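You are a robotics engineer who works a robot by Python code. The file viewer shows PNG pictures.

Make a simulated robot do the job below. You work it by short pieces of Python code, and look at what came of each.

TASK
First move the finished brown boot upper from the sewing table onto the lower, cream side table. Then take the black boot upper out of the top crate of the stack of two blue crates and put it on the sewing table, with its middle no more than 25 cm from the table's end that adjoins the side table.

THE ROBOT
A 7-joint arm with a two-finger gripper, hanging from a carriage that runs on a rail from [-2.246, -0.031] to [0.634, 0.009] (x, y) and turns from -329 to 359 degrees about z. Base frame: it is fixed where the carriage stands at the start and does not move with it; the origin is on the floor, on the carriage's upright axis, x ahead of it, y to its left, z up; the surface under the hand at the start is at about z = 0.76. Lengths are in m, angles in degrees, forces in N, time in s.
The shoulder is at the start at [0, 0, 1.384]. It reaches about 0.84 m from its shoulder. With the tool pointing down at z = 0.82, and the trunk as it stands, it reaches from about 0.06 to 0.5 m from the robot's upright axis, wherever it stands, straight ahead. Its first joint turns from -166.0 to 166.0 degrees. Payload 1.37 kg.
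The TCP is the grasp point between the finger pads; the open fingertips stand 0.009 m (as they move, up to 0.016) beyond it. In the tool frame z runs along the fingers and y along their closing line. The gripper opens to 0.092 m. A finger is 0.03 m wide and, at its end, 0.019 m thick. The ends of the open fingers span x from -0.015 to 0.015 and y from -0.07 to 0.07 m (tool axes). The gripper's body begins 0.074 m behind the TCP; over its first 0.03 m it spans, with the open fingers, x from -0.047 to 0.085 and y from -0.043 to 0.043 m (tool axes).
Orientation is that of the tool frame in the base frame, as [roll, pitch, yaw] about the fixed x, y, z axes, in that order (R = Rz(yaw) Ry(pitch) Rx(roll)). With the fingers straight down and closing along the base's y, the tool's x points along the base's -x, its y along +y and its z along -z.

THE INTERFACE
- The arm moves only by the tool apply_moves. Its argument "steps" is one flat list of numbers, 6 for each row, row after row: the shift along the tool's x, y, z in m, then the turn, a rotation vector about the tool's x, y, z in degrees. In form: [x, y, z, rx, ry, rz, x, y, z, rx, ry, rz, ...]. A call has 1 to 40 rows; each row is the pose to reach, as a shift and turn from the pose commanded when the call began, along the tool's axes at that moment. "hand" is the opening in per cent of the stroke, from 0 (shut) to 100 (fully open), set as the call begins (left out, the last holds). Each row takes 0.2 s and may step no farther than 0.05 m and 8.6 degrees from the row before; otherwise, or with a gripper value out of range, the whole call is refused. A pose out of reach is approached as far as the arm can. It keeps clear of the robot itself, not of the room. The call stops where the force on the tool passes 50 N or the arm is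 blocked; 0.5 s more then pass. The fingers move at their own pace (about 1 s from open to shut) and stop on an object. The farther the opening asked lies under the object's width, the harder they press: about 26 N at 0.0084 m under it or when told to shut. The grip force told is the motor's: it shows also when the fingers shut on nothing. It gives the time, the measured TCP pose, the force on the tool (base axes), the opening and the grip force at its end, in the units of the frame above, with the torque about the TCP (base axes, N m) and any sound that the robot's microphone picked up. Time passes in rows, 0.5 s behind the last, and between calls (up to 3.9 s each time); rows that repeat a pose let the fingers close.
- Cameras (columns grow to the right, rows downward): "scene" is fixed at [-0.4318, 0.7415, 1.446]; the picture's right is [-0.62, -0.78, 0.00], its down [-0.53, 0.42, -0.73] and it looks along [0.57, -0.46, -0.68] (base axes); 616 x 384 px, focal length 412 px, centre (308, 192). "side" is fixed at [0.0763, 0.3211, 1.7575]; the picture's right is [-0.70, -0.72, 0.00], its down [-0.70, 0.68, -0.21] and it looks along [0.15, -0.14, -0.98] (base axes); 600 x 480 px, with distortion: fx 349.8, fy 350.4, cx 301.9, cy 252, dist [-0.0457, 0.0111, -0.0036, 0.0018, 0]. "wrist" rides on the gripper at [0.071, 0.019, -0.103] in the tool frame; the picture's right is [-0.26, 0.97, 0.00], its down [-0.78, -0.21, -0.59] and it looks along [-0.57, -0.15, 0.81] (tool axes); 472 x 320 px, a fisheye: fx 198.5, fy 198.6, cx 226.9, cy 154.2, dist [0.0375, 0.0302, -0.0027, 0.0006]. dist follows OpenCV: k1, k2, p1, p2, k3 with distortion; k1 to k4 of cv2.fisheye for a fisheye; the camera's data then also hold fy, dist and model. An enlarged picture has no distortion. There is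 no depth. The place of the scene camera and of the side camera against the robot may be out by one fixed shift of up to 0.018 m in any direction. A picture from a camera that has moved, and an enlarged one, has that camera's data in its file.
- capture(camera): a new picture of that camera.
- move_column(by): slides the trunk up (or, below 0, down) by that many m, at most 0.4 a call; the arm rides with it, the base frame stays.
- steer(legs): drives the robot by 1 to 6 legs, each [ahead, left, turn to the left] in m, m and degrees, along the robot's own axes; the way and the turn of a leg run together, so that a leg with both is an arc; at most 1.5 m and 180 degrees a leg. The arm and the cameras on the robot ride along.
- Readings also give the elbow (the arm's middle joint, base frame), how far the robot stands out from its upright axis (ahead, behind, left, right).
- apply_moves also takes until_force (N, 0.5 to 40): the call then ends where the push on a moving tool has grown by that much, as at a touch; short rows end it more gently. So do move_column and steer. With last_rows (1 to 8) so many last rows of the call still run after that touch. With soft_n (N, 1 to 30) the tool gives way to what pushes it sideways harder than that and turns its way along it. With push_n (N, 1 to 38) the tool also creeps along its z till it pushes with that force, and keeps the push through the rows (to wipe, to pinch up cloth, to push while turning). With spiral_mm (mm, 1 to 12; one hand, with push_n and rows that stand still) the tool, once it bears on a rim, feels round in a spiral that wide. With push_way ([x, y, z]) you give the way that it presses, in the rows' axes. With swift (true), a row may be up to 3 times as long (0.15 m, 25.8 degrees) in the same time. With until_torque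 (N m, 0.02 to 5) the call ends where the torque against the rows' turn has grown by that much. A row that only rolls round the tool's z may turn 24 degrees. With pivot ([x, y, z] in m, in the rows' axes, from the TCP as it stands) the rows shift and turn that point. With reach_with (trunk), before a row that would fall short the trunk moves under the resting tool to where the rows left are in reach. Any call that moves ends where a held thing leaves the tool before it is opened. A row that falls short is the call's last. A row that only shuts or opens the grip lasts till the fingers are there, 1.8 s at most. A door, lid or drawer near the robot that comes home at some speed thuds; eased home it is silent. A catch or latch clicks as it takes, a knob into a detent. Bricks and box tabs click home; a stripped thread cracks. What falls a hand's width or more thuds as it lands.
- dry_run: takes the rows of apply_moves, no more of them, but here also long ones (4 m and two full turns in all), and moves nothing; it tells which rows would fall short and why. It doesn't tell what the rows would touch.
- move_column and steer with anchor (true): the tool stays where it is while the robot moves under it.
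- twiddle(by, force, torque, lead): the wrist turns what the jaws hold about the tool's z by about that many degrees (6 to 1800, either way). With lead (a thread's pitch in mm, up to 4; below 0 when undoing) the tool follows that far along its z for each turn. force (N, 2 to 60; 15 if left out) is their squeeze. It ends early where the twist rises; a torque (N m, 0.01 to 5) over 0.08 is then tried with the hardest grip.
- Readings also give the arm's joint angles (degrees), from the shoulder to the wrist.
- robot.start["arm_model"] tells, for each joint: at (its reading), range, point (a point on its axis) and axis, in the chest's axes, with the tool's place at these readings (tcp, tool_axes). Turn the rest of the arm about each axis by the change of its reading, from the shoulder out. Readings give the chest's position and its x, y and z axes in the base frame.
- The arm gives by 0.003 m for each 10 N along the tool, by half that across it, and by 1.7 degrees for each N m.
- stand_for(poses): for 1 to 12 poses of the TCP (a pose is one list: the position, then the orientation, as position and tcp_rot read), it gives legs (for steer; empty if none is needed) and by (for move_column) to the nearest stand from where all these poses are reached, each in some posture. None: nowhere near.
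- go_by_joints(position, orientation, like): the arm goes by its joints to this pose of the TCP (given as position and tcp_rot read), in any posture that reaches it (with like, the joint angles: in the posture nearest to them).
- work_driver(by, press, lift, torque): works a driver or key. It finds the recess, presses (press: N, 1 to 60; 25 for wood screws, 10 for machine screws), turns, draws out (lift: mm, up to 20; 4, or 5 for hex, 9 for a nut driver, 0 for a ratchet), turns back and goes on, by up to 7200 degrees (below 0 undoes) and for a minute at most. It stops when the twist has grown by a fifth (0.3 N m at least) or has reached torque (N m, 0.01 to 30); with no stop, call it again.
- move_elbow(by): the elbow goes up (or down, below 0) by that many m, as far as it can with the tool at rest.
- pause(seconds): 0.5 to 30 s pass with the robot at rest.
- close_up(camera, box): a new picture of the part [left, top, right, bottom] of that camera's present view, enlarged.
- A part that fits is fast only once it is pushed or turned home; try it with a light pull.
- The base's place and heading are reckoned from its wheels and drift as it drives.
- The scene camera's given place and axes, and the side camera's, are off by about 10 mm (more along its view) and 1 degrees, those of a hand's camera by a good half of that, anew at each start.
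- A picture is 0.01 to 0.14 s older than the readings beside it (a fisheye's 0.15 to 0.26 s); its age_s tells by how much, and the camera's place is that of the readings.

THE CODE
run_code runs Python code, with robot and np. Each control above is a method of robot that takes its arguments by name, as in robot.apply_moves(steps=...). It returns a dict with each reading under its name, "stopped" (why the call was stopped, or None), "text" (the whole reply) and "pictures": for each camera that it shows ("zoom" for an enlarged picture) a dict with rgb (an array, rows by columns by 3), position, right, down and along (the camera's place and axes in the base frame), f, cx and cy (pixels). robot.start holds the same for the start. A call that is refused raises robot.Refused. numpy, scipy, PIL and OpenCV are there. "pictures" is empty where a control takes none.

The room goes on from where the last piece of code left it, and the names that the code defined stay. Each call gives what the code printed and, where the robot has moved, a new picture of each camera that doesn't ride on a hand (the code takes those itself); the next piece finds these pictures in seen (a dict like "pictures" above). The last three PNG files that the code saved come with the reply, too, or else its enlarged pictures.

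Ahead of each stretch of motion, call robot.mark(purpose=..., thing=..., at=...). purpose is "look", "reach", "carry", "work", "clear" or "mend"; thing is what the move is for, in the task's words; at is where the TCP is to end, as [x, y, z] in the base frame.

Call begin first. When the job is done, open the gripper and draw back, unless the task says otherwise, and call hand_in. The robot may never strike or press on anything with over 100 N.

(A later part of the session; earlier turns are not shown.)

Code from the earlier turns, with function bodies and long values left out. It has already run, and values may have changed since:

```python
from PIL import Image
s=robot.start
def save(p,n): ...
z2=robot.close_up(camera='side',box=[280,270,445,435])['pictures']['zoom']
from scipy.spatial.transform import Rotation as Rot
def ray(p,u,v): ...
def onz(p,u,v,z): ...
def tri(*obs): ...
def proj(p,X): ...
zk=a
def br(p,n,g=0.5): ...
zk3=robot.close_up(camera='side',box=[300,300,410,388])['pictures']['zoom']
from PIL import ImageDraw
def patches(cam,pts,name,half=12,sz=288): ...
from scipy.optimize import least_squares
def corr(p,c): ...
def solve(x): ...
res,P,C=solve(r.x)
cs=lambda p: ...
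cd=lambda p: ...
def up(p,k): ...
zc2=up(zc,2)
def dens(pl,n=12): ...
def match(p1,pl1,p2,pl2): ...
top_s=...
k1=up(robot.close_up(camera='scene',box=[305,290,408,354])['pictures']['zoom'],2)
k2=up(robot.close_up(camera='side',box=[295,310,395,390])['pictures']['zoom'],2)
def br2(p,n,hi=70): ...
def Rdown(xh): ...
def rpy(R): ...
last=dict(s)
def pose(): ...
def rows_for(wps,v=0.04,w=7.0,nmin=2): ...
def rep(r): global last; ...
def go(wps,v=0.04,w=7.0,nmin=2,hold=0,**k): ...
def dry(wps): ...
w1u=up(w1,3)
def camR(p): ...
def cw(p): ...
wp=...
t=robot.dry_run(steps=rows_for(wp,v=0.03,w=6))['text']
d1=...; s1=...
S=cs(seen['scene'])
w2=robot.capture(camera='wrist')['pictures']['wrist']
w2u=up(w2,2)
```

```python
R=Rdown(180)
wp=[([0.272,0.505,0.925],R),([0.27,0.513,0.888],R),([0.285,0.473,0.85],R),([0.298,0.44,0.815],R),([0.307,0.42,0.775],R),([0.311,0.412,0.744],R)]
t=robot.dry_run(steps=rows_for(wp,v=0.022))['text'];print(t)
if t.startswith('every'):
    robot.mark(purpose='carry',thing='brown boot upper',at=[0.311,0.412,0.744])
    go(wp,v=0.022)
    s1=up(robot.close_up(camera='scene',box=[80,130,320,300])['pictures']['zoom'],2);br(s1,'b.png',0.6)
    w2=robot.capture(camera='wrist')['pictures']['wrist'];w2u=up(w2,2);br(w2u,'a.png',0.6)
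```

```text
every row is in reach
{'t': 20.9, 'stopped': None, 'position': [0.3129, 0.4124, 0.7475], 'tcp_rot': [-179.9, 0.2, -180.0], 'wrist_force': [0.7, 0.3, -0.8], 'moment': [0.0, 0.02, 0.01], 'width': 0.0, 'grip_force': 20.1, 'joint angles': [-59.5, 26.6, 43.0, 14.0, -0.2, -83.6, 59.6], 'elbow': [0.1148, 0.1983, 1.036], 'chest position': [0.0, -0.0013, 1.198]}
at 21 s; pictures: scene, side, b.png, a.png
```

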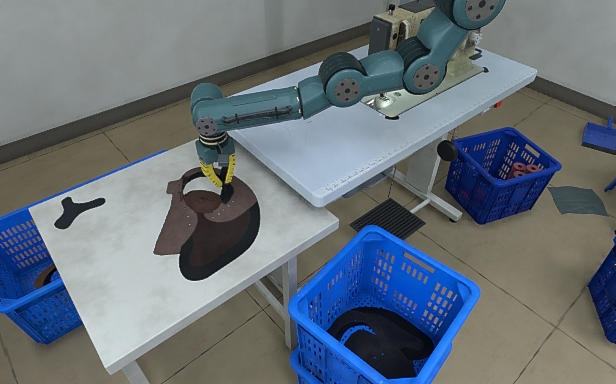

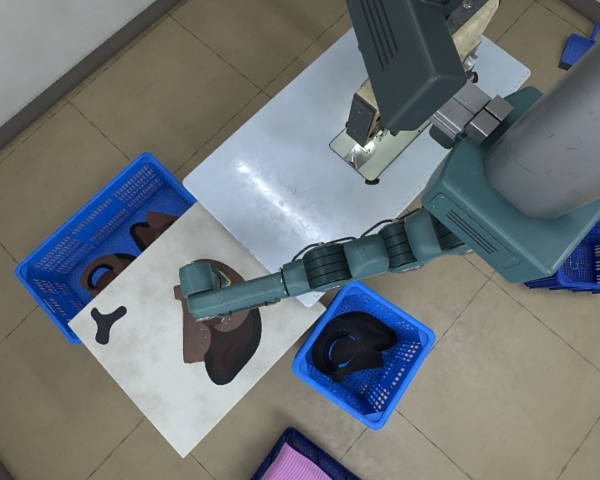

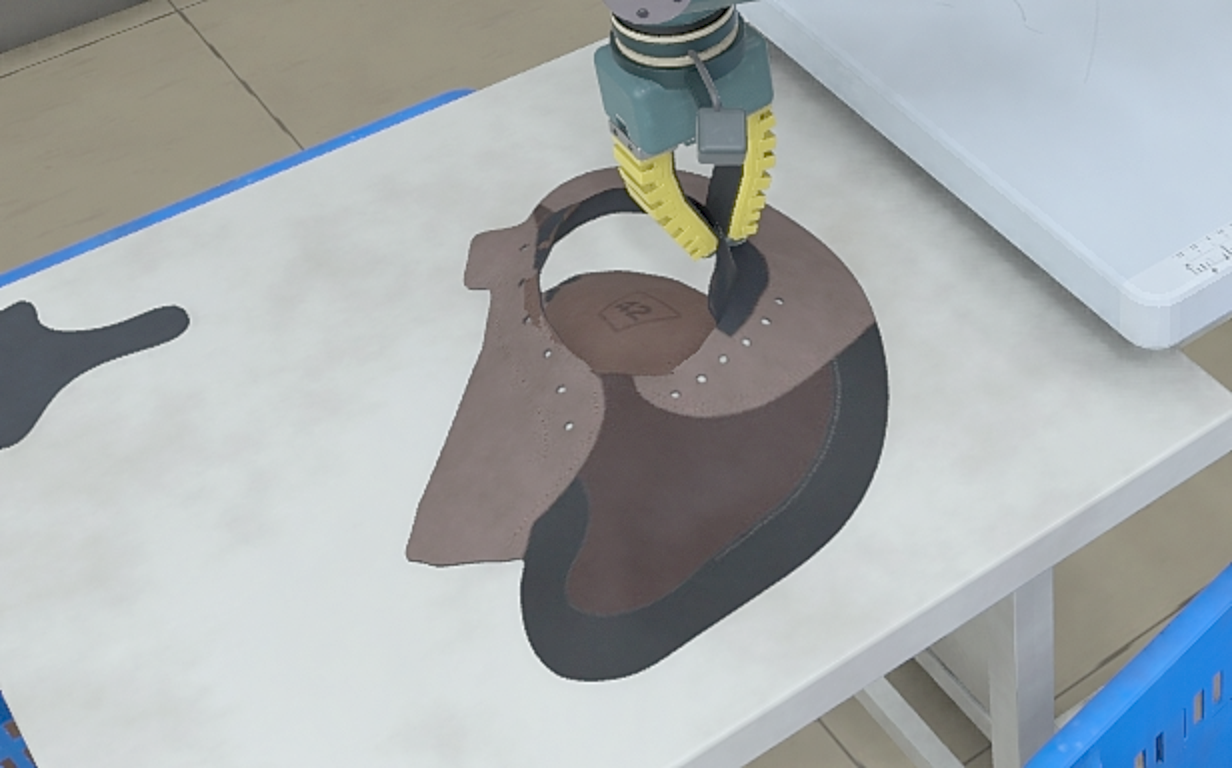

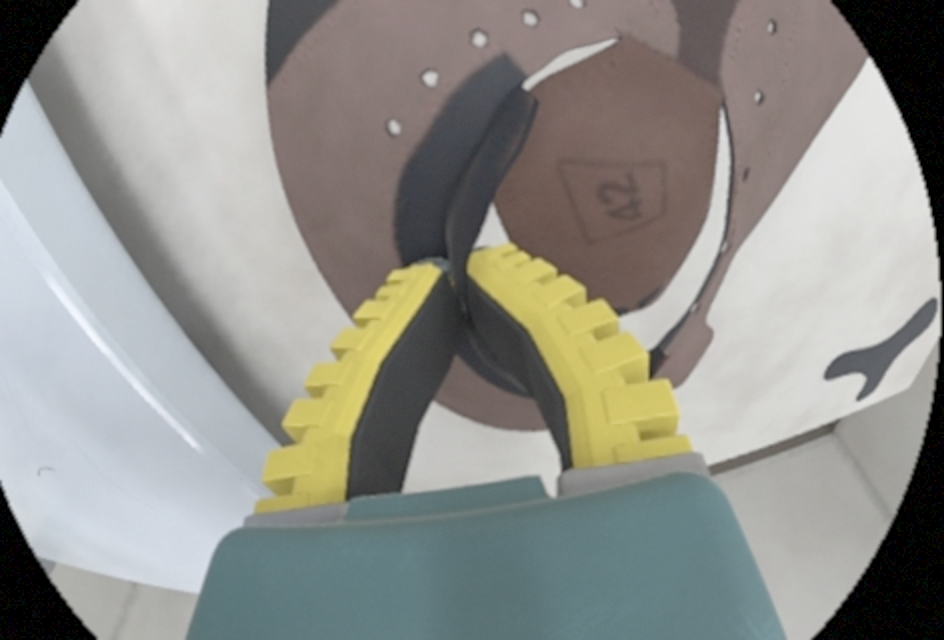

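```python
K1=cs(k1);K2=cd(k2)
for a,b in zip([(601,361),(679,365),(751,387),(806,427),(856,473),(905,523),(1025,741)],[(536,229),(594,231),(647,246),(688,273),(725,300),(762,335),(847,486)]): print('eye',tri((K1,*a),(K2,*b)))
print('seam end',tri((K1,530,245),(K2,473,92)),'slit',tri((K1,850,536),(K2,722,354)))
print('top');ktop=match(K1,[(737,408),(700,400),(650,396),(600,405),(550,421),(510,447),(470,480),(440,520),(420,560),(405,595)],K2,[(640,294),(600,293),(550,302),(500,322),(465,355),(435,400),(415,450),(405,500),(404,550),(415,595)])
print('low');klow=match(K1,[(720,425),(660,425),(600,434),(550,453),(500,490),(460,540),(435,590)],K2,[(635,308),(580,315),(540,330),(510,345),(470,380),(435,430),(415,480),(410,530)])
print('stitch');match(K1,[(720,383),(640,372),(560,378),(500,400),(440,438),(390,485),(355,540)],K2,[(645,258),(600,247),(540,246),(480,259),(430,288),(390,335),(360,385),(335,440),(322,500),(322,560)])
print('tongue');match(K1,[(800,518),(730,484),(660,474),(600,500),(540,545),(490,610)],K2,[(720,360),(660,320),(620,310),(560,322),(515,345),(480,390),(445,450),(425,520),(424,590)])
Z=cd(z2);ZK=cs(zk)
print('rim',tri((ZK,277,27),(Z,268,33)),tri((ZK,520,175),(Z,501,192)),tri((ZK,93,210),(Z,103,282)))
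for n,pts in (('outer',[(268,27),(506,190),(338,461),(97,282)]),('inner',[(272,49),(484,195),(333,435),(119,278)]),('gusset',[(243,72),(295,62),(455,167),(465,222),(360,408),(303,417),(143,300),(135,245)])):
    print(n,[onz(Z,*p,0.57).round(3)[:2] for p in pts])
print('floor',tri((K1,703,80),(Z,258,82)))
OK_=np.array([onz(cd(zk3),*a,0.312) for a in [(188,93),(300,60),(380,74),(500,160),(525,215),(490,260),(443,278),(450,362),(330,378),(236,440),(185,449),(130,400),(72,330),(70,248),(120,165)]]);print(OK_.round(3))
```

```text
eye (array([-0.0366,  0.221 ,  0.3341]), [0.0, 0.0])
eye (array([-0.0504,  0.2078,  0.3369]), [0.0, 0.0])
eye (array([-0.0661,  0.1986,  0.3383]), [0.0001, 0.0001])
eye (array([-0.0818,  0.1951,  0.3374]), [0.0, 0.0])
eye (array([-0.0968,  0.1923,  0.3337]), [0.0, 0.0])
eye (array([-0.1133,  0.1917,  0.3329]), [0.0002, 0.0002])
eye (array([-0.1676,  0.2062,  0.3267]), [0.0002, 0.0002])
seam end (array([0.0083, 0.2016, 0.3089]), [0.0007, 0.0007]) slit (array([-0.108 ,  0.2058,  0.3351]), [0.0001, 0.0001])
top
(737, 408) [640. 294.] (array([-0.0735,  0.2128,  0.3543]), [0.0002, 0.0002])
(700, 400) [613. 293.] (array([-0.067 ,  0.2191,  0.3559]), [0.0003, 0.0003])
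(650, 396) [575. 298.] (array([-0.0592,  0.229 ,  0.3576]), [0.0, 0.0])
(600, 405) [538. 307.] (array([-0.053 ,  0.2398,  0.3565]), [0.0002, 0.0002])
(550, 421) [504. 320.] (array([-0.0482,  0.2509,  0.3545]), [0.0002, 0.0002])
(510, 447) [474. 347.] (array([-0.0474,  0.2638,  0.3554]), [0.0002, 0.0002])
(470, 480) [448. 381.] (array([-0.0488,  0.278 ,  0.3577]), [0.0, 0.0])
(440, 520) [428. 417.] (array([-0.0522,  0.2905,  0.3581]), [0.0001, 0.0001])
(420, 560) [415. 450.] (array([-0.0567,  0.301 ,  0.358 ]), [0.0, 0.0])
(405, 595) [407. 492.] (array([-0.0634,  0.3122,  0.3647]), [0.0, 0.0])
low
(720, 425) [626. 309.] (array([-0.0739,  0.2194,  0.3541]), [0.0001, 0.0001])
(660, 425) [585. 314.] (array([-0.0653,  0.2306,  0.3543]), [0.0003, 0.0003])
(600, 434) [540. 330.] (array([-0.0586,  0.2446,  0.3561]), [0.0, 0.0])
(550, 453) [503. 351.] (array([-0.0549,  0.2578,  0.3567]), [0.0001, 0.0001])
(500, 490) [470. 380.] (array([-0.0539,  0.2724,  0.3541]), [0.0002, 0.0002])
(460, 540) [441. 422.] (array([-0.0568,  0.2883,  0.353 ]), [0.0002, 0.0002])
(435, 590) [427. 451.] (array([-0.0605,  0.2984,  0.3463]), [0.0001, 0.0001])
stitch
(720, 383) [626. 253.] (array([-0.0623,  0.2059,  0.3428]), [0.0002, 0.0002])
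(640, 372) [565. 246.] (array([-0.047 ,  0.2184,  0.3404]), [0.0001, 0.0001])
(560, 378) [505. 254.] (array([-0.035 ,  0.2341,  0.3379]), [0.0003, 0.0003])
(500, 400) [463. 269.] (array([-0.0288,  0.2476,  0.3335]), [0.0, 0.0])
(440, 438) [420. 300.] (array([-0.0261,  0.265 ,  0.3306]), [0.0002, 0.0002])
(390, 485) [388. 339.] (array([-0.0275,  0.282 ,  0.3291]), [0.0001, 0.0001])
(355, 540) [365. 377.] (array([-0.0312,  0.2961,  0.3237]), [0.0002, 0.0002])
tongue
(800, 518) [685. 337.] (array([-0.0961,  0.2103,  0.3313]), [0.0001, 0.0001])
(730, 484) [633. 313.] (array([-0.0789,  0.2171,  0.3305]), [0.0, 0.0])
(660, 474) [585. 317.] (array([-0.0679,  0.23  ,  0.3339]), [0.0004, 0.0004])
(600, 500) [541. 332.] (array([-0.0616,  0.2435,  0.3276]), [0.0003, 0.0003])
(540, 545) [498. 368.] (array([-0.0601,  0.262 ,  0.3247]), [0.0, 0.0])
(490, 610) [462. 420.] (array([-0.0642,  0.2823,  0.3229]), [0.0002, 0.0002])
rim (array([0.0623, 0.0942, 0.572 ]), [0.0004, 0.0004]) (array([-0.2535,  0.0331,  0.5653]), [0.0001, 0.0001]) (array([-0.004 ,  0.4308,  0.573 ]), [0.0006, 0.0006])
outer [array([0.067, 0.088]), array([-0.255,  0.028]), array([-0.317,  0.376]), array([0.   , 0.436])]
inner [array([0.046, 0.104]), array([-0.241,  0.051]), array([-0.296,  0.361]), array([-0.014,  0.415])]
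gusset [array([0.05 , 0.148]), array([0.016, 0.095]), array([-0.197,  0.051]), array([-0.246,  0.089]), array([-0.297,  0.319]), array([-0.26 ,  0.371]), array([-0.05 ,  0.412]), array([-0.001,  0.377])]
floor (array([0.0253, 0.107 , 0.2741]), [0.0071, 0.0071])
[[ 0.01   0.201  0.312]
 [-0.032  0.123  0.312]
 [-0.081  0.087  0.312]
 [-0.187  0.069  0.312]
 [-0.227  0.085  0.312]
 [-0.231  0.128  0.312]
 [-0.216  0.162  0.312]
 [-0.26   0.202  0.312]
 [-0.206  0.273  0.312]
 [-0.188  0.352  0.312]
 [-0.167  0.383  0.312]
 [-0.115  0.388  0.312]
 [-0.051  0.384  0.312]
 [-0.008  0.344  0.312]
 [ 0.008  0.275  0.312]]
at 21 s; pictures: none, as the robot has not moved
```

```python
print('top');ktop=match(K1,[(700,400),(650,396),(600,405),(550,421),(510,447),(470,480),(440,520)],K2,[(635,308),(580,315),(540,330),(510,345),(470,380),(435,430),(415,480),(410,530)])
print('low');klow=match(K1,[(720,425),(660,425),(600,434),(550,453),(500,490),(460,540),(435,590)],K2,[(640,294),(600,293),(550,302),(500,322),(465,355),(435,400),(415,450),(405,500),(404,550),(415,595)])
A=np.array([P['f%d'%i] for i in range(6)]+[P['n0'],P['n1'],P['n2']])
B=np.array([[-0.1133,0.1917,0.3329],[-0.0968,0.1923,0.3337],[-0.0818,0.1951,0.3374],[-0.0661,0.1986,0.3383],[-0.0504,0.2078,0.3369],[-0.0366,0.221,0.3341],P['k0'],P['k1'],P['k2']])
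a=A[:,0]+1j*A[:,1];b=B[:,0]+1j*B[:,1]
m=np.linalg.lstsq(np.c_[a,np.ones(len(a))],b,rcond=None)[0];print('scale',abs(m[0]),'rot',np.degrees(np.angle(m[0])),'res',abs(m[0]*a+m[1]-b).round(4),'dz',(B-A)[:,2].round(3))
print('grasp',m[0]*(0.402+0.158j)+m[1])
AM=s['arm_model']
def fk(q):
    pts=np.array(AM['point']+[AM['tcp']],float);ax=np.array(AM['axis'],float);Rt=np.array(AM['tool_axes'],float).T
    for i in range(7):
        Rr=Rot.from_rotvec(ax[i]/np.linalg.norm(ax[i])*np.radians(q[i]-AM['at'][i])).as_matrix()
        pts[i+1:]=(pts[i+1:]-pts[i])@Rr.T+pts[i];ax[i+1:]=ax[i+1:]@Rr.T;Rt=Rr@Rt
    return pts,Rt
def ik(p,R,chest,q0):
    rg=np.array(AM['range']);q0=np.clip(q0,rg[:,0]+.1,rg[:,1]-.1)
    def f(q):
        pts,Rt=fk(q);return np.r_[(pts[-1]+chest-p)*1000,Rot.from_matrix(R.T@Rt).as_rotvec(degrees=True)*3,(q-q0)*0.02]
    r=least_squares(f,q0,bounds=(rg[:,0],rg[:,1]));return r.x,np.linalg.norm(r.fun[:6]),fk(r.x)[0]+chest
print(fk(last['joint angles'])[0][-1]+last['chest position'],last['position'])
for ch in ([0,0,1.0],[0,0,1.05],[-0.1,0,1.0],[-0.1,0,1.05]):
  for z in (0.75,0.36):
    q,e,pts=ik(np.array([-0.052,0.262,z]),Rdown(270),np.array(ch),np.array([-110,-10,70,40,0,-90,20.]))
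    print(ch,z,q.round(),round(e,1),pts[[2,3,5]].round(3).tolist())
```

```text
top
(700, 400) [612. 311.] (array([-0.07  ,  0.2238,  0.3651]), [0.0, 0.0])
(650, 396) [577. 316.] (array([-0.0628,  0.2335,  0.3675]), [0.0001, 0.0001])
(600, 405) [540. 330.] (array([-0.0575,  0.2452,  0.3687]), [0.0, 0.0])
(550, 421) [503. 351.] (array([-0.0537,  0.2583,  0.3705]), [0.0001, 0.0001])
(510, 447) [477. 374.] (array([-0.0527,  0.2699,  0.3699]), [0.0001, 0.0001])
(470, 480) [450. 409.] (array([-0.0541,  0.2841,  0.3724]), [0.0001, 0.0001])
(440, 520) [428. 447.] (array([-0.0576,  0.2972,  0.3739]), [0.0001, 0.0001])
low
(720, 425) [627. 294.] (array([-0.0713,  0.2152,  0.3458]), [0.0001, 0.0001])
(660, 425) [583. 296.] (array([-0.0619,  0.226 ,  0.3444]), [0.0002, 0.0002])
(600, 434) [538. 307.] (array([-0.0541,  0.2391,  0.3436]), [0.0002, 0.0002])
(550, 453) [504. 320.] (array([-0.0494,  0.2503,  0.3403]), [0.0003, 0.0003])
(500, 490) [468. 352.] (array([-0.0485,  0.266 ,  0.339 ]), [0.0, 0.0])
(460, 540) [440. 392.] (array([-0.0514,  0.2817,  0.3372]), [0.0001, 0.0001])
(435, 590) [425. 425.] (array([-0.0556,  0.2928,  0.3321]), [0.0001, 0.0001])
scale 0.9856363517671252 rot 16.34793486466947 res [0.0007 0.002  0.0022 0.0016 0.0004 0.0035 0.0012 0.0011 0.0018] dz [-0.45  -0.449 -0.447 -0.446 -0.449 -0.449 -0.462 -0.461 -0.452]
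grasp (-0.045953213925698566+0.26897826169743533j)
[0.31341086 0.41015113 0.74699282] [0.3129, 0.4124, 0.7475]
[0, 0, 1.0] 0.75 [-116.  -66.   95.   95.   -2. -115.   25.] 32.5 [[0.063, -0.128, 0.937], [0.016, -0.033, 0.817], [-0.044, 0.227, 0.954]]
[0, 0, 1.0] 0.36 [-114.  -32.   56.   41.    0.  -65.   24.] 0.0 [[0.034, -0.075, 0.868], [-0.005, 0.011, 0.739], [-0.052, 0.262, 0.583]]
[0, 0, 1.05] 0.75 [-115.  -62.   95.   85.   -1. -115.   25.] 8.4 [[0.058, -0.125, 0.978], [0.01, -0.022, 0.865], [-0.05, 0.252, 0.969]]
[0, 0, 1.05] 0.36 [-114.  -21.   45.   32.    0.  -56.   24.] 0.0 [[0.023, -0.051, 0.904], [-0.016, 0.036, 0.776], [-0.052, 0.262, 0.583]]
[-0.1, 0, 1.0] 0.75 [ -94.  -66.   95.   95.   -2. -115.    3.] 32.5 [[-0.089, -0.142, 0.937], [-0.097, -0.036, 0.817], [-0.057, 0.227, 0.954]]
[-0.1, 0, 1.0] 0.36 [-93. -32.  56.  41.   0. -65.   3.] 0.0 [[-0.096, -0.083, 0.868], [-0.101, 0.011, 0.739], [-0.052, 0.262, 0.583]]
[-0.1, 0, 1.05] 0.75 [ -93.  -63.   95.   85.   -1. -115.    3.] 8.3 [[-0.092, -0.138, 0.978], [-0.099, -0.025, 0.865], [-0.054, 0.252, 0.969]]
[-0.1, 0, 1.05] 0.36 [-93. -21.  45.  32.   0. -56.   3.] 0.0 [[-0.097, -0.056, 0.905], [-0.102, 0.038, 0.776], [-0.052, 0.262, 0.583]]
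at 21 s; pictures: none, as the robot has not moved
```

```python
def lean(R,deg): return R@Rot.from_euler('x',deg,degrees=True).as_matrix()
RG=lean(Rdown(267),8);print(RG.round(3))
assert RG[0,2]>0
robot.mark(purpose='clear',thing='brown boot upper',at=[0.313,0.412,0.81])
rep(robot.apply_moves(steps=[0]*18+rows_for([([0.313,0.412,0.81],None)],v=0.03),hand=50))
wp=[([0.24,0.41,0.84],Rdown(192)),([0.05,0.37,0.83],Rdown(235)),([-0.07,0.28,0.75],lean(Rdown(263),5)),([-0.068,0.263,0.64],RG),([-0.065,0.263,0.56],RG)]
t=robot.dry_run(steps=rows_for(wp))['text'];print(t)
if t.startswith('every'):
    robot.mark(purpose='reach',thing='black boot upper',at=[-0.052,0.263,0.358])
    go(wp)
    w3=robot.capture(camera='wrist')['pictures']['wrist'];w3u=up(w3,3);br(w3u,'a.png',0.5)
```

```text
[[-0.052 -0.989  0.139]
 [-0.999  0.052 -0.007]
 [ 0.    -0.139 -0.99 ]]
{'t': 23.8, 'stopped': None, 'position': [0.3136, 0.4106, 0.8094], 'tcp_rot': [-179.9, 0.3, -180.0], 'wrist_force': [-0.1, -0.4, 0.1], 'moment': [0.01, 0.01, -0.02], 'width': 0.0474, 'grip_force': 2.5, 'joint angles': [-59.5, 22.8, 53.0, 17.9, -0.2, -93.7, 59.4], 'elbow': [0.1111, 0.1908, 1.0449], 'chest position': [0.0004, 0.0001, 1.1963]}
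every row is in reach
{'t': 28.1, 'stopped': None, 'position': [-0.0675, 0.2648, 0.5615], 'tcp_rot': [-172.2, -0.3, -93.2], 'wrist_force': [-0.4, 0.0, 0.3], 'moment': [-0.02, 0.03, -0.03], 'width': 0.0474, 'grip_force': 2.0, 'joint angles': [-122.2, -27.8, 54.7, 36.5, -6.8, -68.3, 38.1], 'elbow': [-0.018, 0.0263, 0.9351], 'chest position': [0.0006, -0.0006, 1.1977]}
at 28 s; pictures: scene, side, a.png
```

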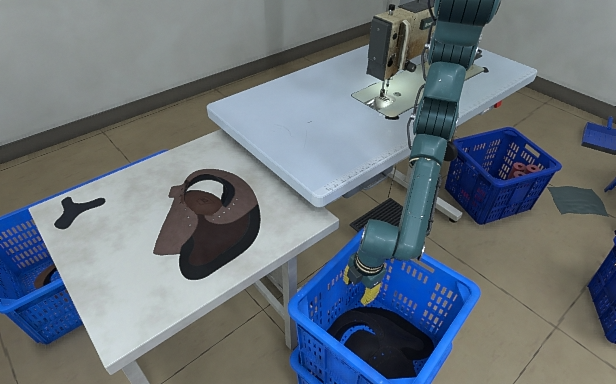

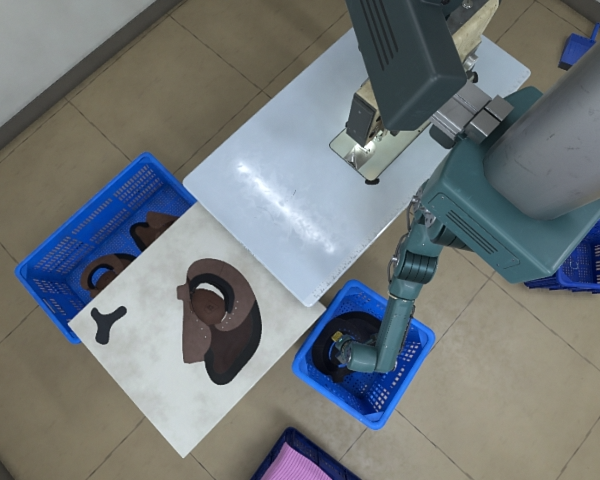

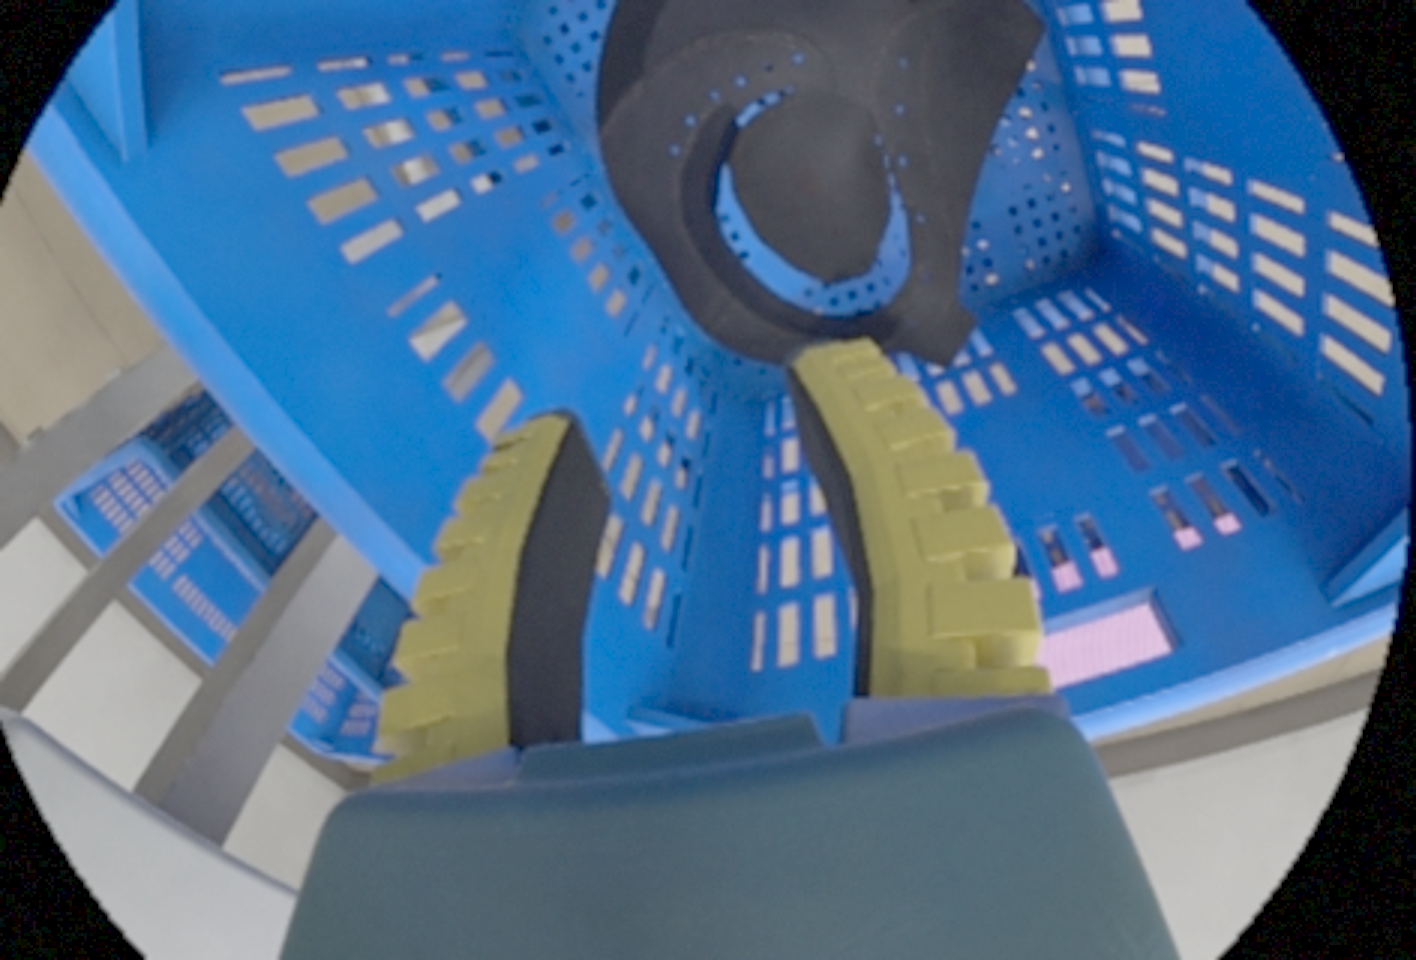

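```python
print(proj(cw(w3u),B).round())
robot.mark(purpose='reach',thing='black boot upper',at=[-0.052,0.263,0.358])
rep(robot.move_column(by=-0.135))
w4=robot.capture(camera='wrist')['pictures']['wrist'];w4u=up(w4,3);br2(w4u,'a.png',70)
print(proj(cw(w4u),B).round());print(proj(cw(w4u),ktop).round());print(proj(cw(w4u),klow).round())
```

```text
[[786.  49.]
 [754.  59.]
 [727.  72.]
 [699.  88.]
 [675. 114.]
 [659. 145.]
 [896.  52.]
 [893. 100.]
 [898. 156.]]
{'t': 30.3, 'stopped': None, 'position': [-0.0668, 0.2645, 0.4263], 'tcp_rot': [-172.2, 0.0, -93.1], 'wrist_force': [0.8, 0.1, 0.5], 'moment': [-0.02, 0.0, 0.0], 'width': 0.0474, 'grip_force': 2.3, 'joint angles': [-122.1, -27.7, 54.3, 36.9, -6.8, -68.2, 38.0], 'elbow': [-0.0136, 0.0248, 0.8037], 'chest position': [-0.0002, 0.0002, 1.0635]}
[[801.  38.]
 [747.  54.]
 [700.  78.]
 [654. 106.]
 [617. 149.]
 [594. 199.]
 [981.  49.]
 [973. 128.]
 [978. 220.]]
[[681. 197.]
 [666. 240.]
 [661. 284.]
 [663. 331.]
 [673. 364.]
 [690. 407.]
 [713. 441.]]
[[684. 155.]
 [667. 197.]
 [657. 242.]
 [657. 274.]
 [670. 315.]
 [693. 350.]
 [714. 368.]]
at 30 s; pictures: scene, side, a.png
```

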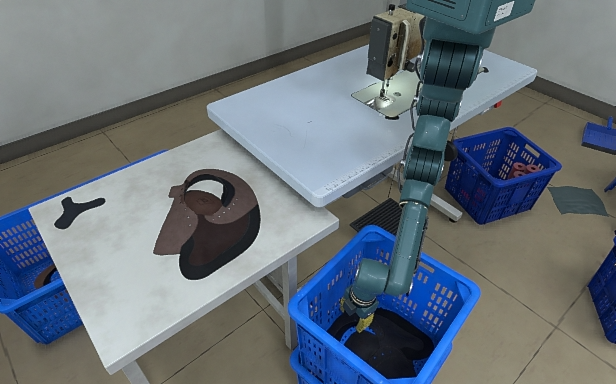

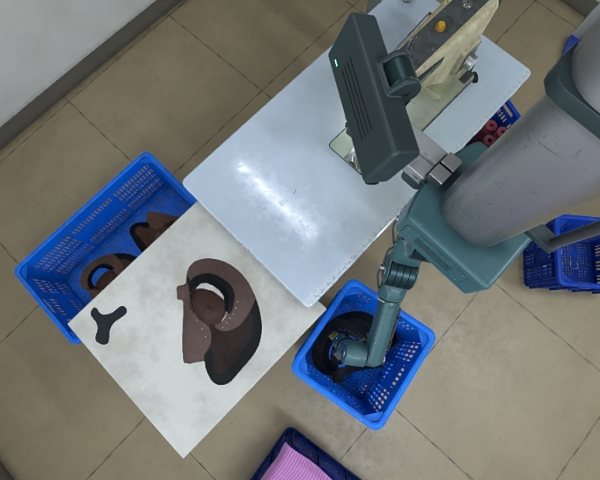

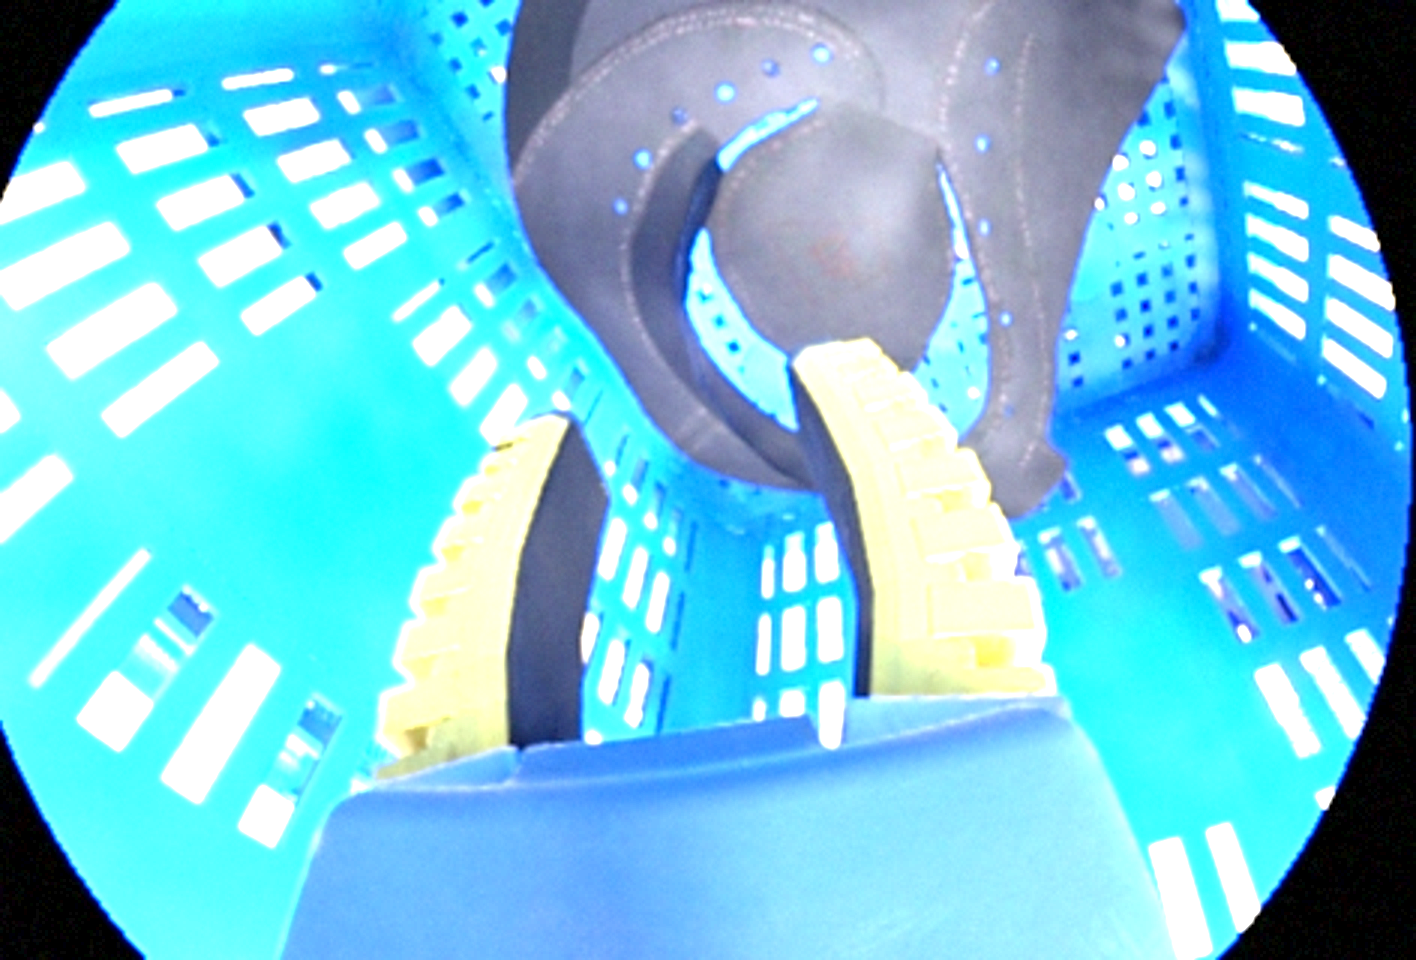

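```python
o3=np.array([(798,59),(768,68),(741,81),(714,97),(690,121),(675,150),(904,63),(900,110),(903,161)])
o4=np.array([(821,53),(771,68),(725,92),(679,117),(643,159),(621,206),(992,66),(982,144),(984,228)])
f=lambda d:np.r_[(proj(cw(w3u),B+d)-o3).ravel(),(proj(cw(w4u),B+d)-o4).ravel()]
r=least_squares(f,np.zeros(3),x_scale=0.01);print(r.x,np.abs(r.fun).mean());dK=r.x
for a,b,X in zip(o3,o4,B): print(tri((cw(w3u),*a),(cw(w4u),*b)),X)
print(proj(cw(w4u),ktop+dK).round());print(proj(cw(w4u),klow+dK).round())
zz=up(robot.close_up(camera='wrist',box=[185,35,305,165])['pictures']['zoom'],2)
im=Image.fromarray((255*np.clip(zz['rgb']/60,0,1)**0.8).astype('uint8'));dr=ImageDraw.Draw(im)
for X,c in((ktop,'red'),(klow,'lime')):
    for u,v in proj(cw(zz),X+dK): dr.ellipse([u-3,v-3,u+3,v+3],fill=c)
im.save('a.png')
```

```text
[-0.00496919  0.0062879  -0.00892362] 0.8148598169880401
(array([-0.1174,  0.1978,  0.3368]), [0.0004, 0.0004]) [-0.1133  0.1917  0.3329]
(array([-0.1021,  0.1983,  0.3487]), [0.0004, 0.0004]) [-0.0968  0.1923  0.3337]
(array([-0.0869,  0.2014,  0.3288]), [0.0, 0.0]) [-0.0818  0.1951  0.3374]
(array([-0.0712,  0.205 ,  0.3309]), [0.0004, 0.0004]) [-0.0661  0.1986  0.3383]
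(array([-0.0553,  0.214 ,  0.329 ]), [0.0001, 0.0001]) [-0.0504  0.2078  0.3369]
(array([-0.0429,  0.2265,  0.3295]), [0.0002, 0.0002]) [-0.0366  0.221   0.3341]
(array([-0.1707,  0.2122,  0.3239]), [0.0002, 0.0002]) [-0.16744858  0.20593199  0.32630024]
(array([-0.1632,  0.2359,  0.325 ]), [0.0, 0.0]) [-0.15976776  0.22972073  0.32888757]
(array([-0.158 ,  0.2616,  0.3335]), [0.0001, 0.0001]) [-0.15532894  0.25741378  0.33663726]
[[708. 207.]
 [694. 247.]
 [688. 289.]
 [689. 333.]
 [698. 365.]
 [714. 405.]
 [735. 438.]]
[[709. 166.]
 [692. 205.]
 [682. 248.]
 [680. 278.]
 [692. 318.]
 [713. 351.]
 [733. 368.]]
at 30 s; pictures: a.png
```

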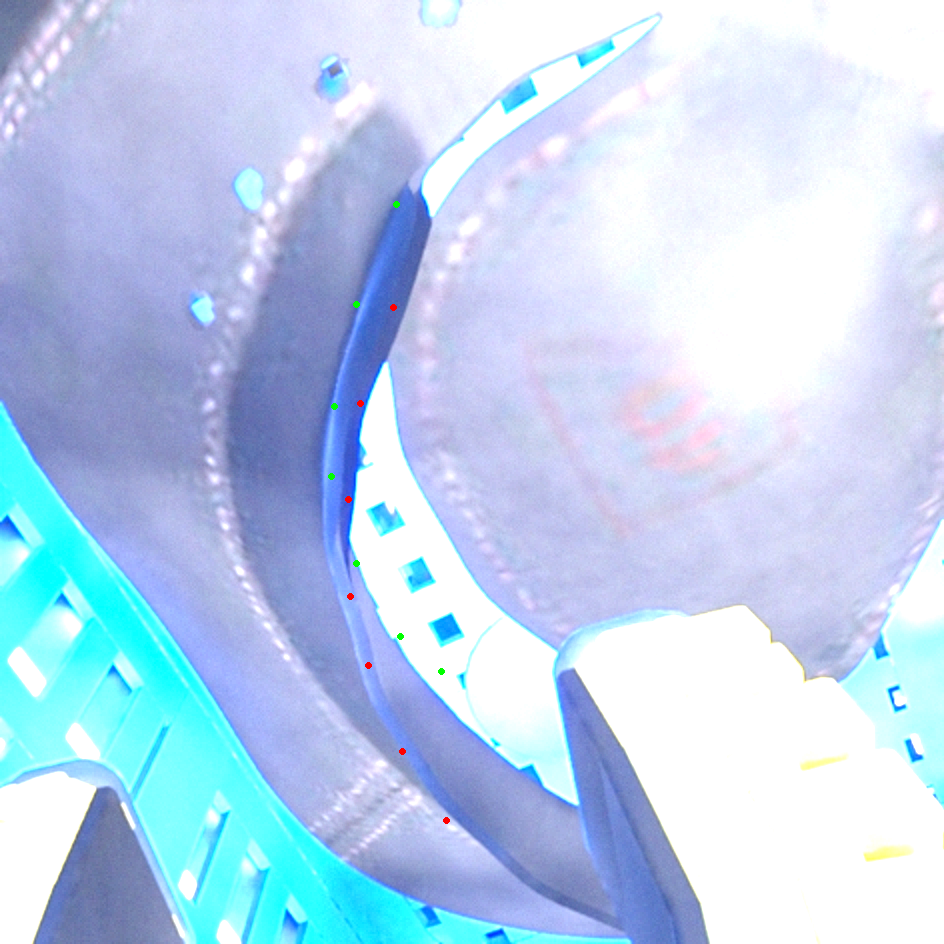

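```python
sh=lambda p:corr(p,np.r_[dK,0,0,0])
wl=[(410,185),(380,255),(352,330),(333,400),(326,470),(332,550),(352,620),(378,700),(410,760),(450,810),(520,870),(600,920)]
print('scene top vs wrist ridge');_=match(sh(K1),[(737,408),(700,400),(650,396),(600,405),(550,421),(510,447),(470,480),(440,520),(420,560),(405,595)],cw(zz),wl)
print('side outer vs wrist ridge');_=match(sh(K2),[(600,293),(550,302),(500,322),(465,355),(435,400),(415,450),(405,500),(404,550)],cw(zz),wl)
print('side inner vs wrist ridge');_=match(sh(K2),[(580,315),(540,330),(510,345),(470,380),(435,430),(415,480),(410,530)],cw(zz),wl)
print('brown check');_=match(cs(zc2),top_s[:8],cw(w1u),[(738,108),(705,150),(678,195),(661,240),(662,290),(680,345),(710,395),(745,430),(790,448)])
print(proj(cw(zz),np.array([[-0.0592,0.229,0.3576],[-0.0482,0.2509,0.3545],[-0.0474,0.2638,0.3554],[-0.0488,0.278,0.3577],[-0.0522,0.2905,0.3581],[-0.0567,0.301,0.358]])+dK).round())
```

```text
scene top vs wrist ridge
(737, 408) [405. 197.] (array([-0.0787,  0.2197,  0.3463]), [0.0001, 0.0001])
(700, 400) [373. 274.] (array([-0.0726,  0.2267,  0.3493]), [0.0, 0.0])
(650, 396) [341. 371.] (array([-0.0652,  0.2367,  0.3517]), [0.0001, 0.0001])
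(600, 405) [327. 458.] (array([-0.0594,  0.2476,  0.3514]), [0.0, 0.0])
(550, 421) [337. 568.] (array([-0.0567,  0.262 ,  0.356 ]), [0.0, 0.0])
(510, 447) [365. 660.] (array([-0.0572,  0.2757,  0.3597]), [0.0, 0.0])
(470, 480) [378. 700.] (array([-0.0553,  0.2862,  0.3533]), [0.0, 0.0])
(440, 520) [352. 620.] (array([-0.0473,  0.2856,  0.3217]), [0.0, 0.0])
(420, 560) [473. 830.] (array([-0.0648,  0.3109,  0.3582]), [0.0, 0.0])
(405, 595) [508. 860.] (array([-0.0688,  0.319 ,  0.3571]), [0.0, 0.0])
side outer vs wrist ridge
(600, 293) [408. 191.] (array([-0.0735,  0.2252,  0.2993]), [0.0, 0.0])
(550, 302) [341. 371.] (array([-0.061 ,  0.2413,  0.3318]), [0.0, 0.0])
(500, 322) [328. 490.] (array([-0.0537,  0.2578,  0.3337]), [0.0001, 0.0001])
(465, 355) [347. 602.] (array([-0.0525,  0.274 ,  0.341 ]), [0.0, 0.0])
(435, 400) [386. 715.] (array([-0.0549,  0.2913,  0.3493]), [0.0002, 0.0002])
(415, 450) [447. 806.] (array([-0.0611,  0.3073,  0.3551]), [0.0, 0.0])
(405, 500) [514. 865.] (array([-0.0696,  0.3206,  0.3567]), [0.0002, 0.0002])
(404, 550) [593. 916.] (array([-0.0803,  0.332 ,  0.3596]), [0.0002, 0.0002])
side inner vs wrist ridge
(580, 315) [326. 470.] (array([-0.0661,  0.24  ,  0.3819]), [0.0, 0.0])
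(540, 330) [331. 537.] (array([-0.0613,  0.2519,  0.3711]), [0.0001, 0.0001])
(510, 345) [342. 585.] (array([-0.0586,  0.2619,  0.3633]), [0.0001, 0.0001])
(470, 380) [372. 680.] (array([-0.0575,  0.2789,  0.3605]), [0.0001, 0.0001])
(435, 430) [427. 781.] (array([-0.0606,  0.2982,  0.3608]), [0.0001, 0.0001])
(415, 480) [491. 845.] (array([-0.0672,  0.3139,  0.3592]), [0.0001, 0.0001])
(410, 530) [567. 899.] (array([-0.077 ,  0.3261,  0.3612]), [0.0001, 0.0001])
brown check
(865, 255) [730. 118.] (array([0.3606, 0.1132, 0.7959]), [0.0003, 0.0003])
(830, 218) [705. 150.] (array([0.3705, 0.1165, 0.8026]), [0.0, 0.0])
(790, 190) [685. 184.] (array([0.3795, 0.1213, 0.8076]), [0.0003, 0.0003])
(740, 173) [665. 229.] (array([0.3898, 0.1287, 0.81  ]), [0.0002, 0.0002])
(680, 165) [662. 286.] (array([0.398 , 0.1409, 0.8129]), [0.0002, 0.0002])
(610, 170) [680. 345.] (array([0.4024, 0.1578, 0.8155]), [0.0001, 0.0001])
(550, 184) [713. 398.] (array([0.4018, 0.1756, 0.8186]), [0.0, 0.0])
(500, 208) [771. 440.] (array([0.3933, 0.1949, 0.8232]), [0.0006, 0.0006])
[[334. 356.]
 [314. 516.]
 [334. 596.]
 [368. 678.]
 [409. 740.]
 [452. 785.]]
at 30 s; pictures: none, as the robot has not moved
```

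```python
robot.mark(purpose='reach',thing='black boot upper',at=[-0.057,0.269,0.346])
RG2=lean(Rdown(266),6)
go([([-0.060,0.268,0.385],RG2),([-0.057,0.269,0.346],RG2)],v=0.02,until_force=5)
if last['stopped'] is None:
    rep(robot.apply_moves(steps=[0]*6,hand=0))
w5=robot.capture(camera='wrist')['pictures']['wrist'];w5u=up(w5,3);br(w5u,'a.png',0.5)
```

```text
{'t': 34.0, 'stopped': None, 'position': [-0.0553, 0.2692, 0.3459], 'tcp_rot': [-173.8, 0.1, -94.2], 'wrist_force': [0.7, 0.0, 0.0], 'moment': [-0.02, 0.03, 0.03], 'width': 0.0474, 'grip_force': 2.6, 'joint angles': [-118.9, -7.3, 32.6, 22.8, -6.9, -51.5, 37.5], 'elbow': [-0.0397, 0.0695, 0.7839], 'chest position': [-0.0002, 0.0002, 1.0635]}
{'t': 35.0, 'stopped': None, 'position': [-0.0549, 0.2688, 0.3458], 'tcp_rot': [-173.8, 0.1, -94.2], 'wrist_force': [0.8, -0.3, 1.0], 'moment': [0.0, 0.01, 0.03], 'width': 0.0, 'grip_force': 18.5, 'joint angles': [-118.9, -7.4, 32.6, 22.8, -6.9, -51.5, 37.5], 'elbow': [-0.0393, 0.069, 0.7829], 'chest position': [-0.0001, 0.0001, 1.0635]}
mean force: [0.2, 0.08, -0.25]
at 35 s; pictures: scene, side, a.png
```

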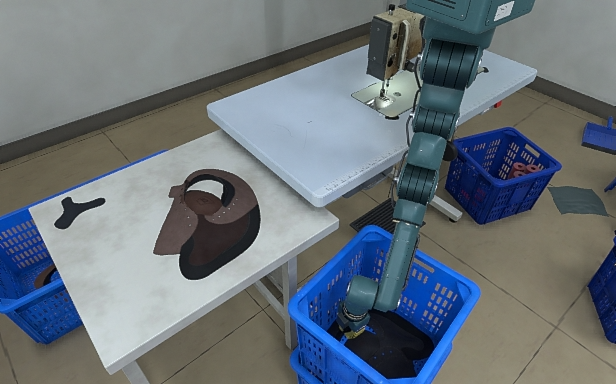

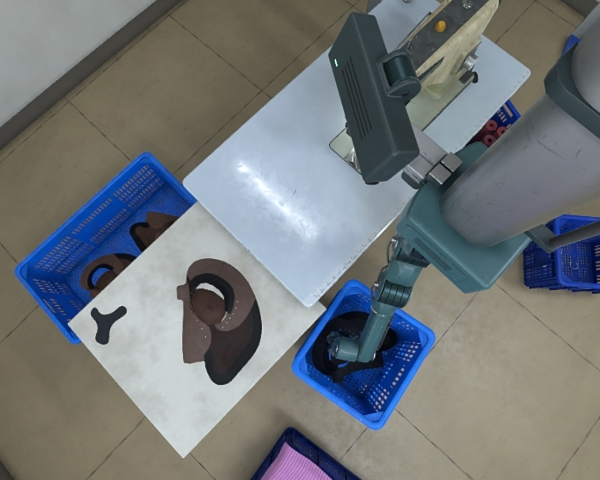

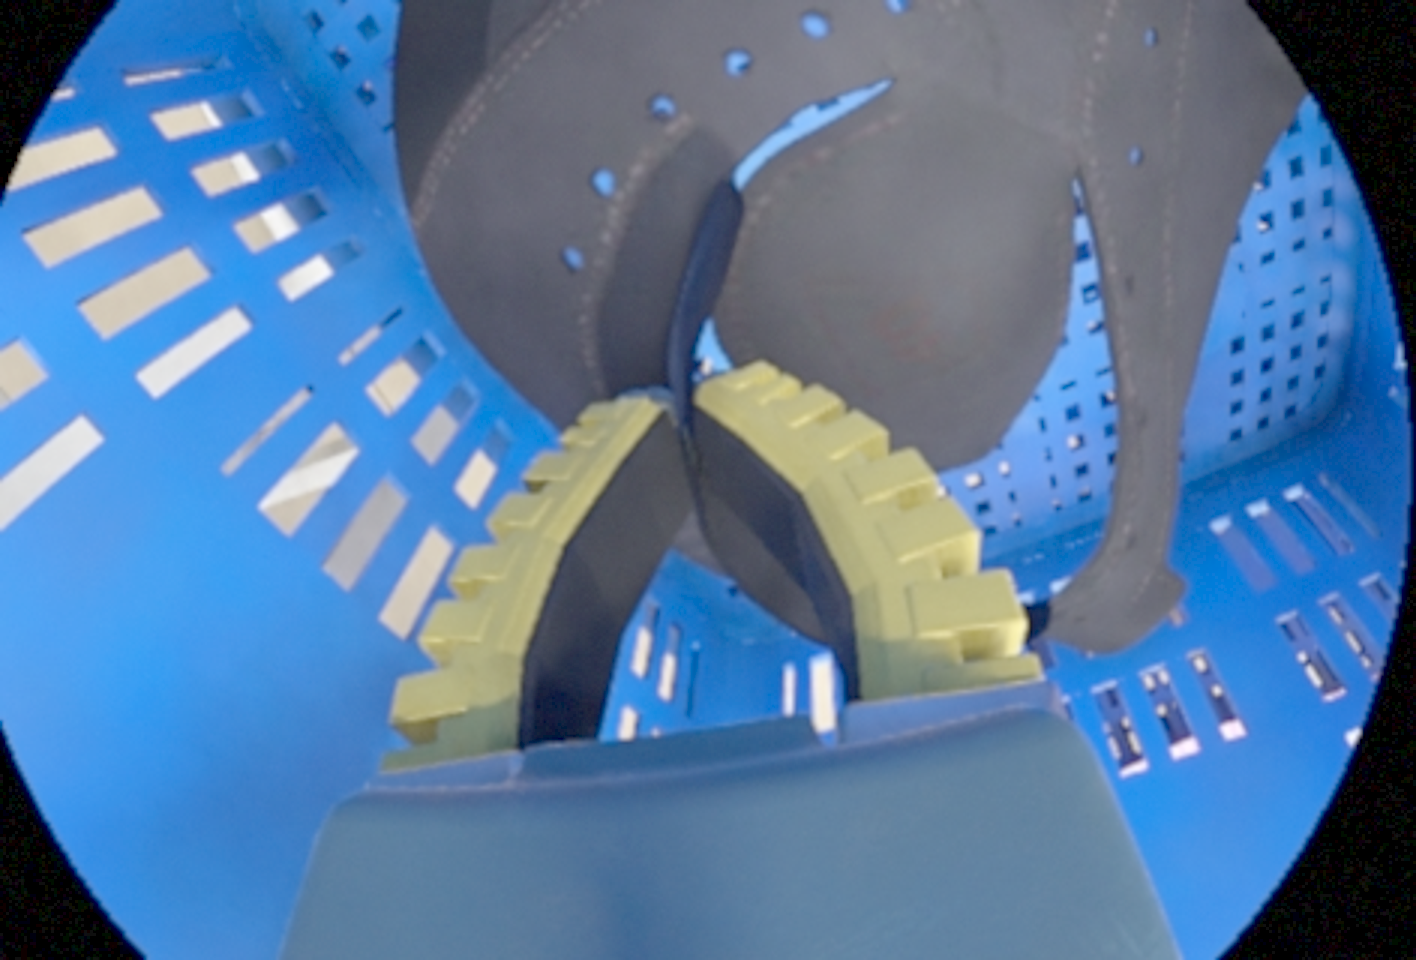

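```python
robot.mark(purpose='carry',thing='black boot upper',at=[0.44,0.13,0.808])
go([([-0.062,0.264,0.41],RG2),([-0.085,0.252,0.48],RG2),([-0.096,0.246,0.53],RG2)],v=0.025)
w5=robot.capture(camera='wrist')['pictures']['wrist'];w5u=up(w5,2);br(w5u,'a.png',0.5)
s1=up(robot.close_up(camera='scene',box=[275,215,495,384])['pictures']['zoom'],2);br(s1,'b.png',0.6)
d1=up(robot.close_up(camera='side',box=[280,270,445,435])['pictures']['zoom'],2);br(d1,'c.png',0.6)
```

```text
{'t': 37.6, 'stopped': None, 'position': [-0.0986, 0.2457, 0.5305], 'tcp_rot': [-173.9, -0.2, -93.6], 'wrist_force': [-0.2, 0.0, -1.7], 'moment': [-0.02, -0.05, -0.01], 'width': 0.0, 'grip_force': 18.7, 'joint angles': [-128.5, -46.2, 72.3, 54.2, -4.4, -84.5, 42.7], 'elbow': [0.0101, -0.0101, 0.8311], 'chest position': [-0.0002, 0.0001, 1.0635]}
at 38 s; pictures: scene, side, a.png, b.png, c.png
```

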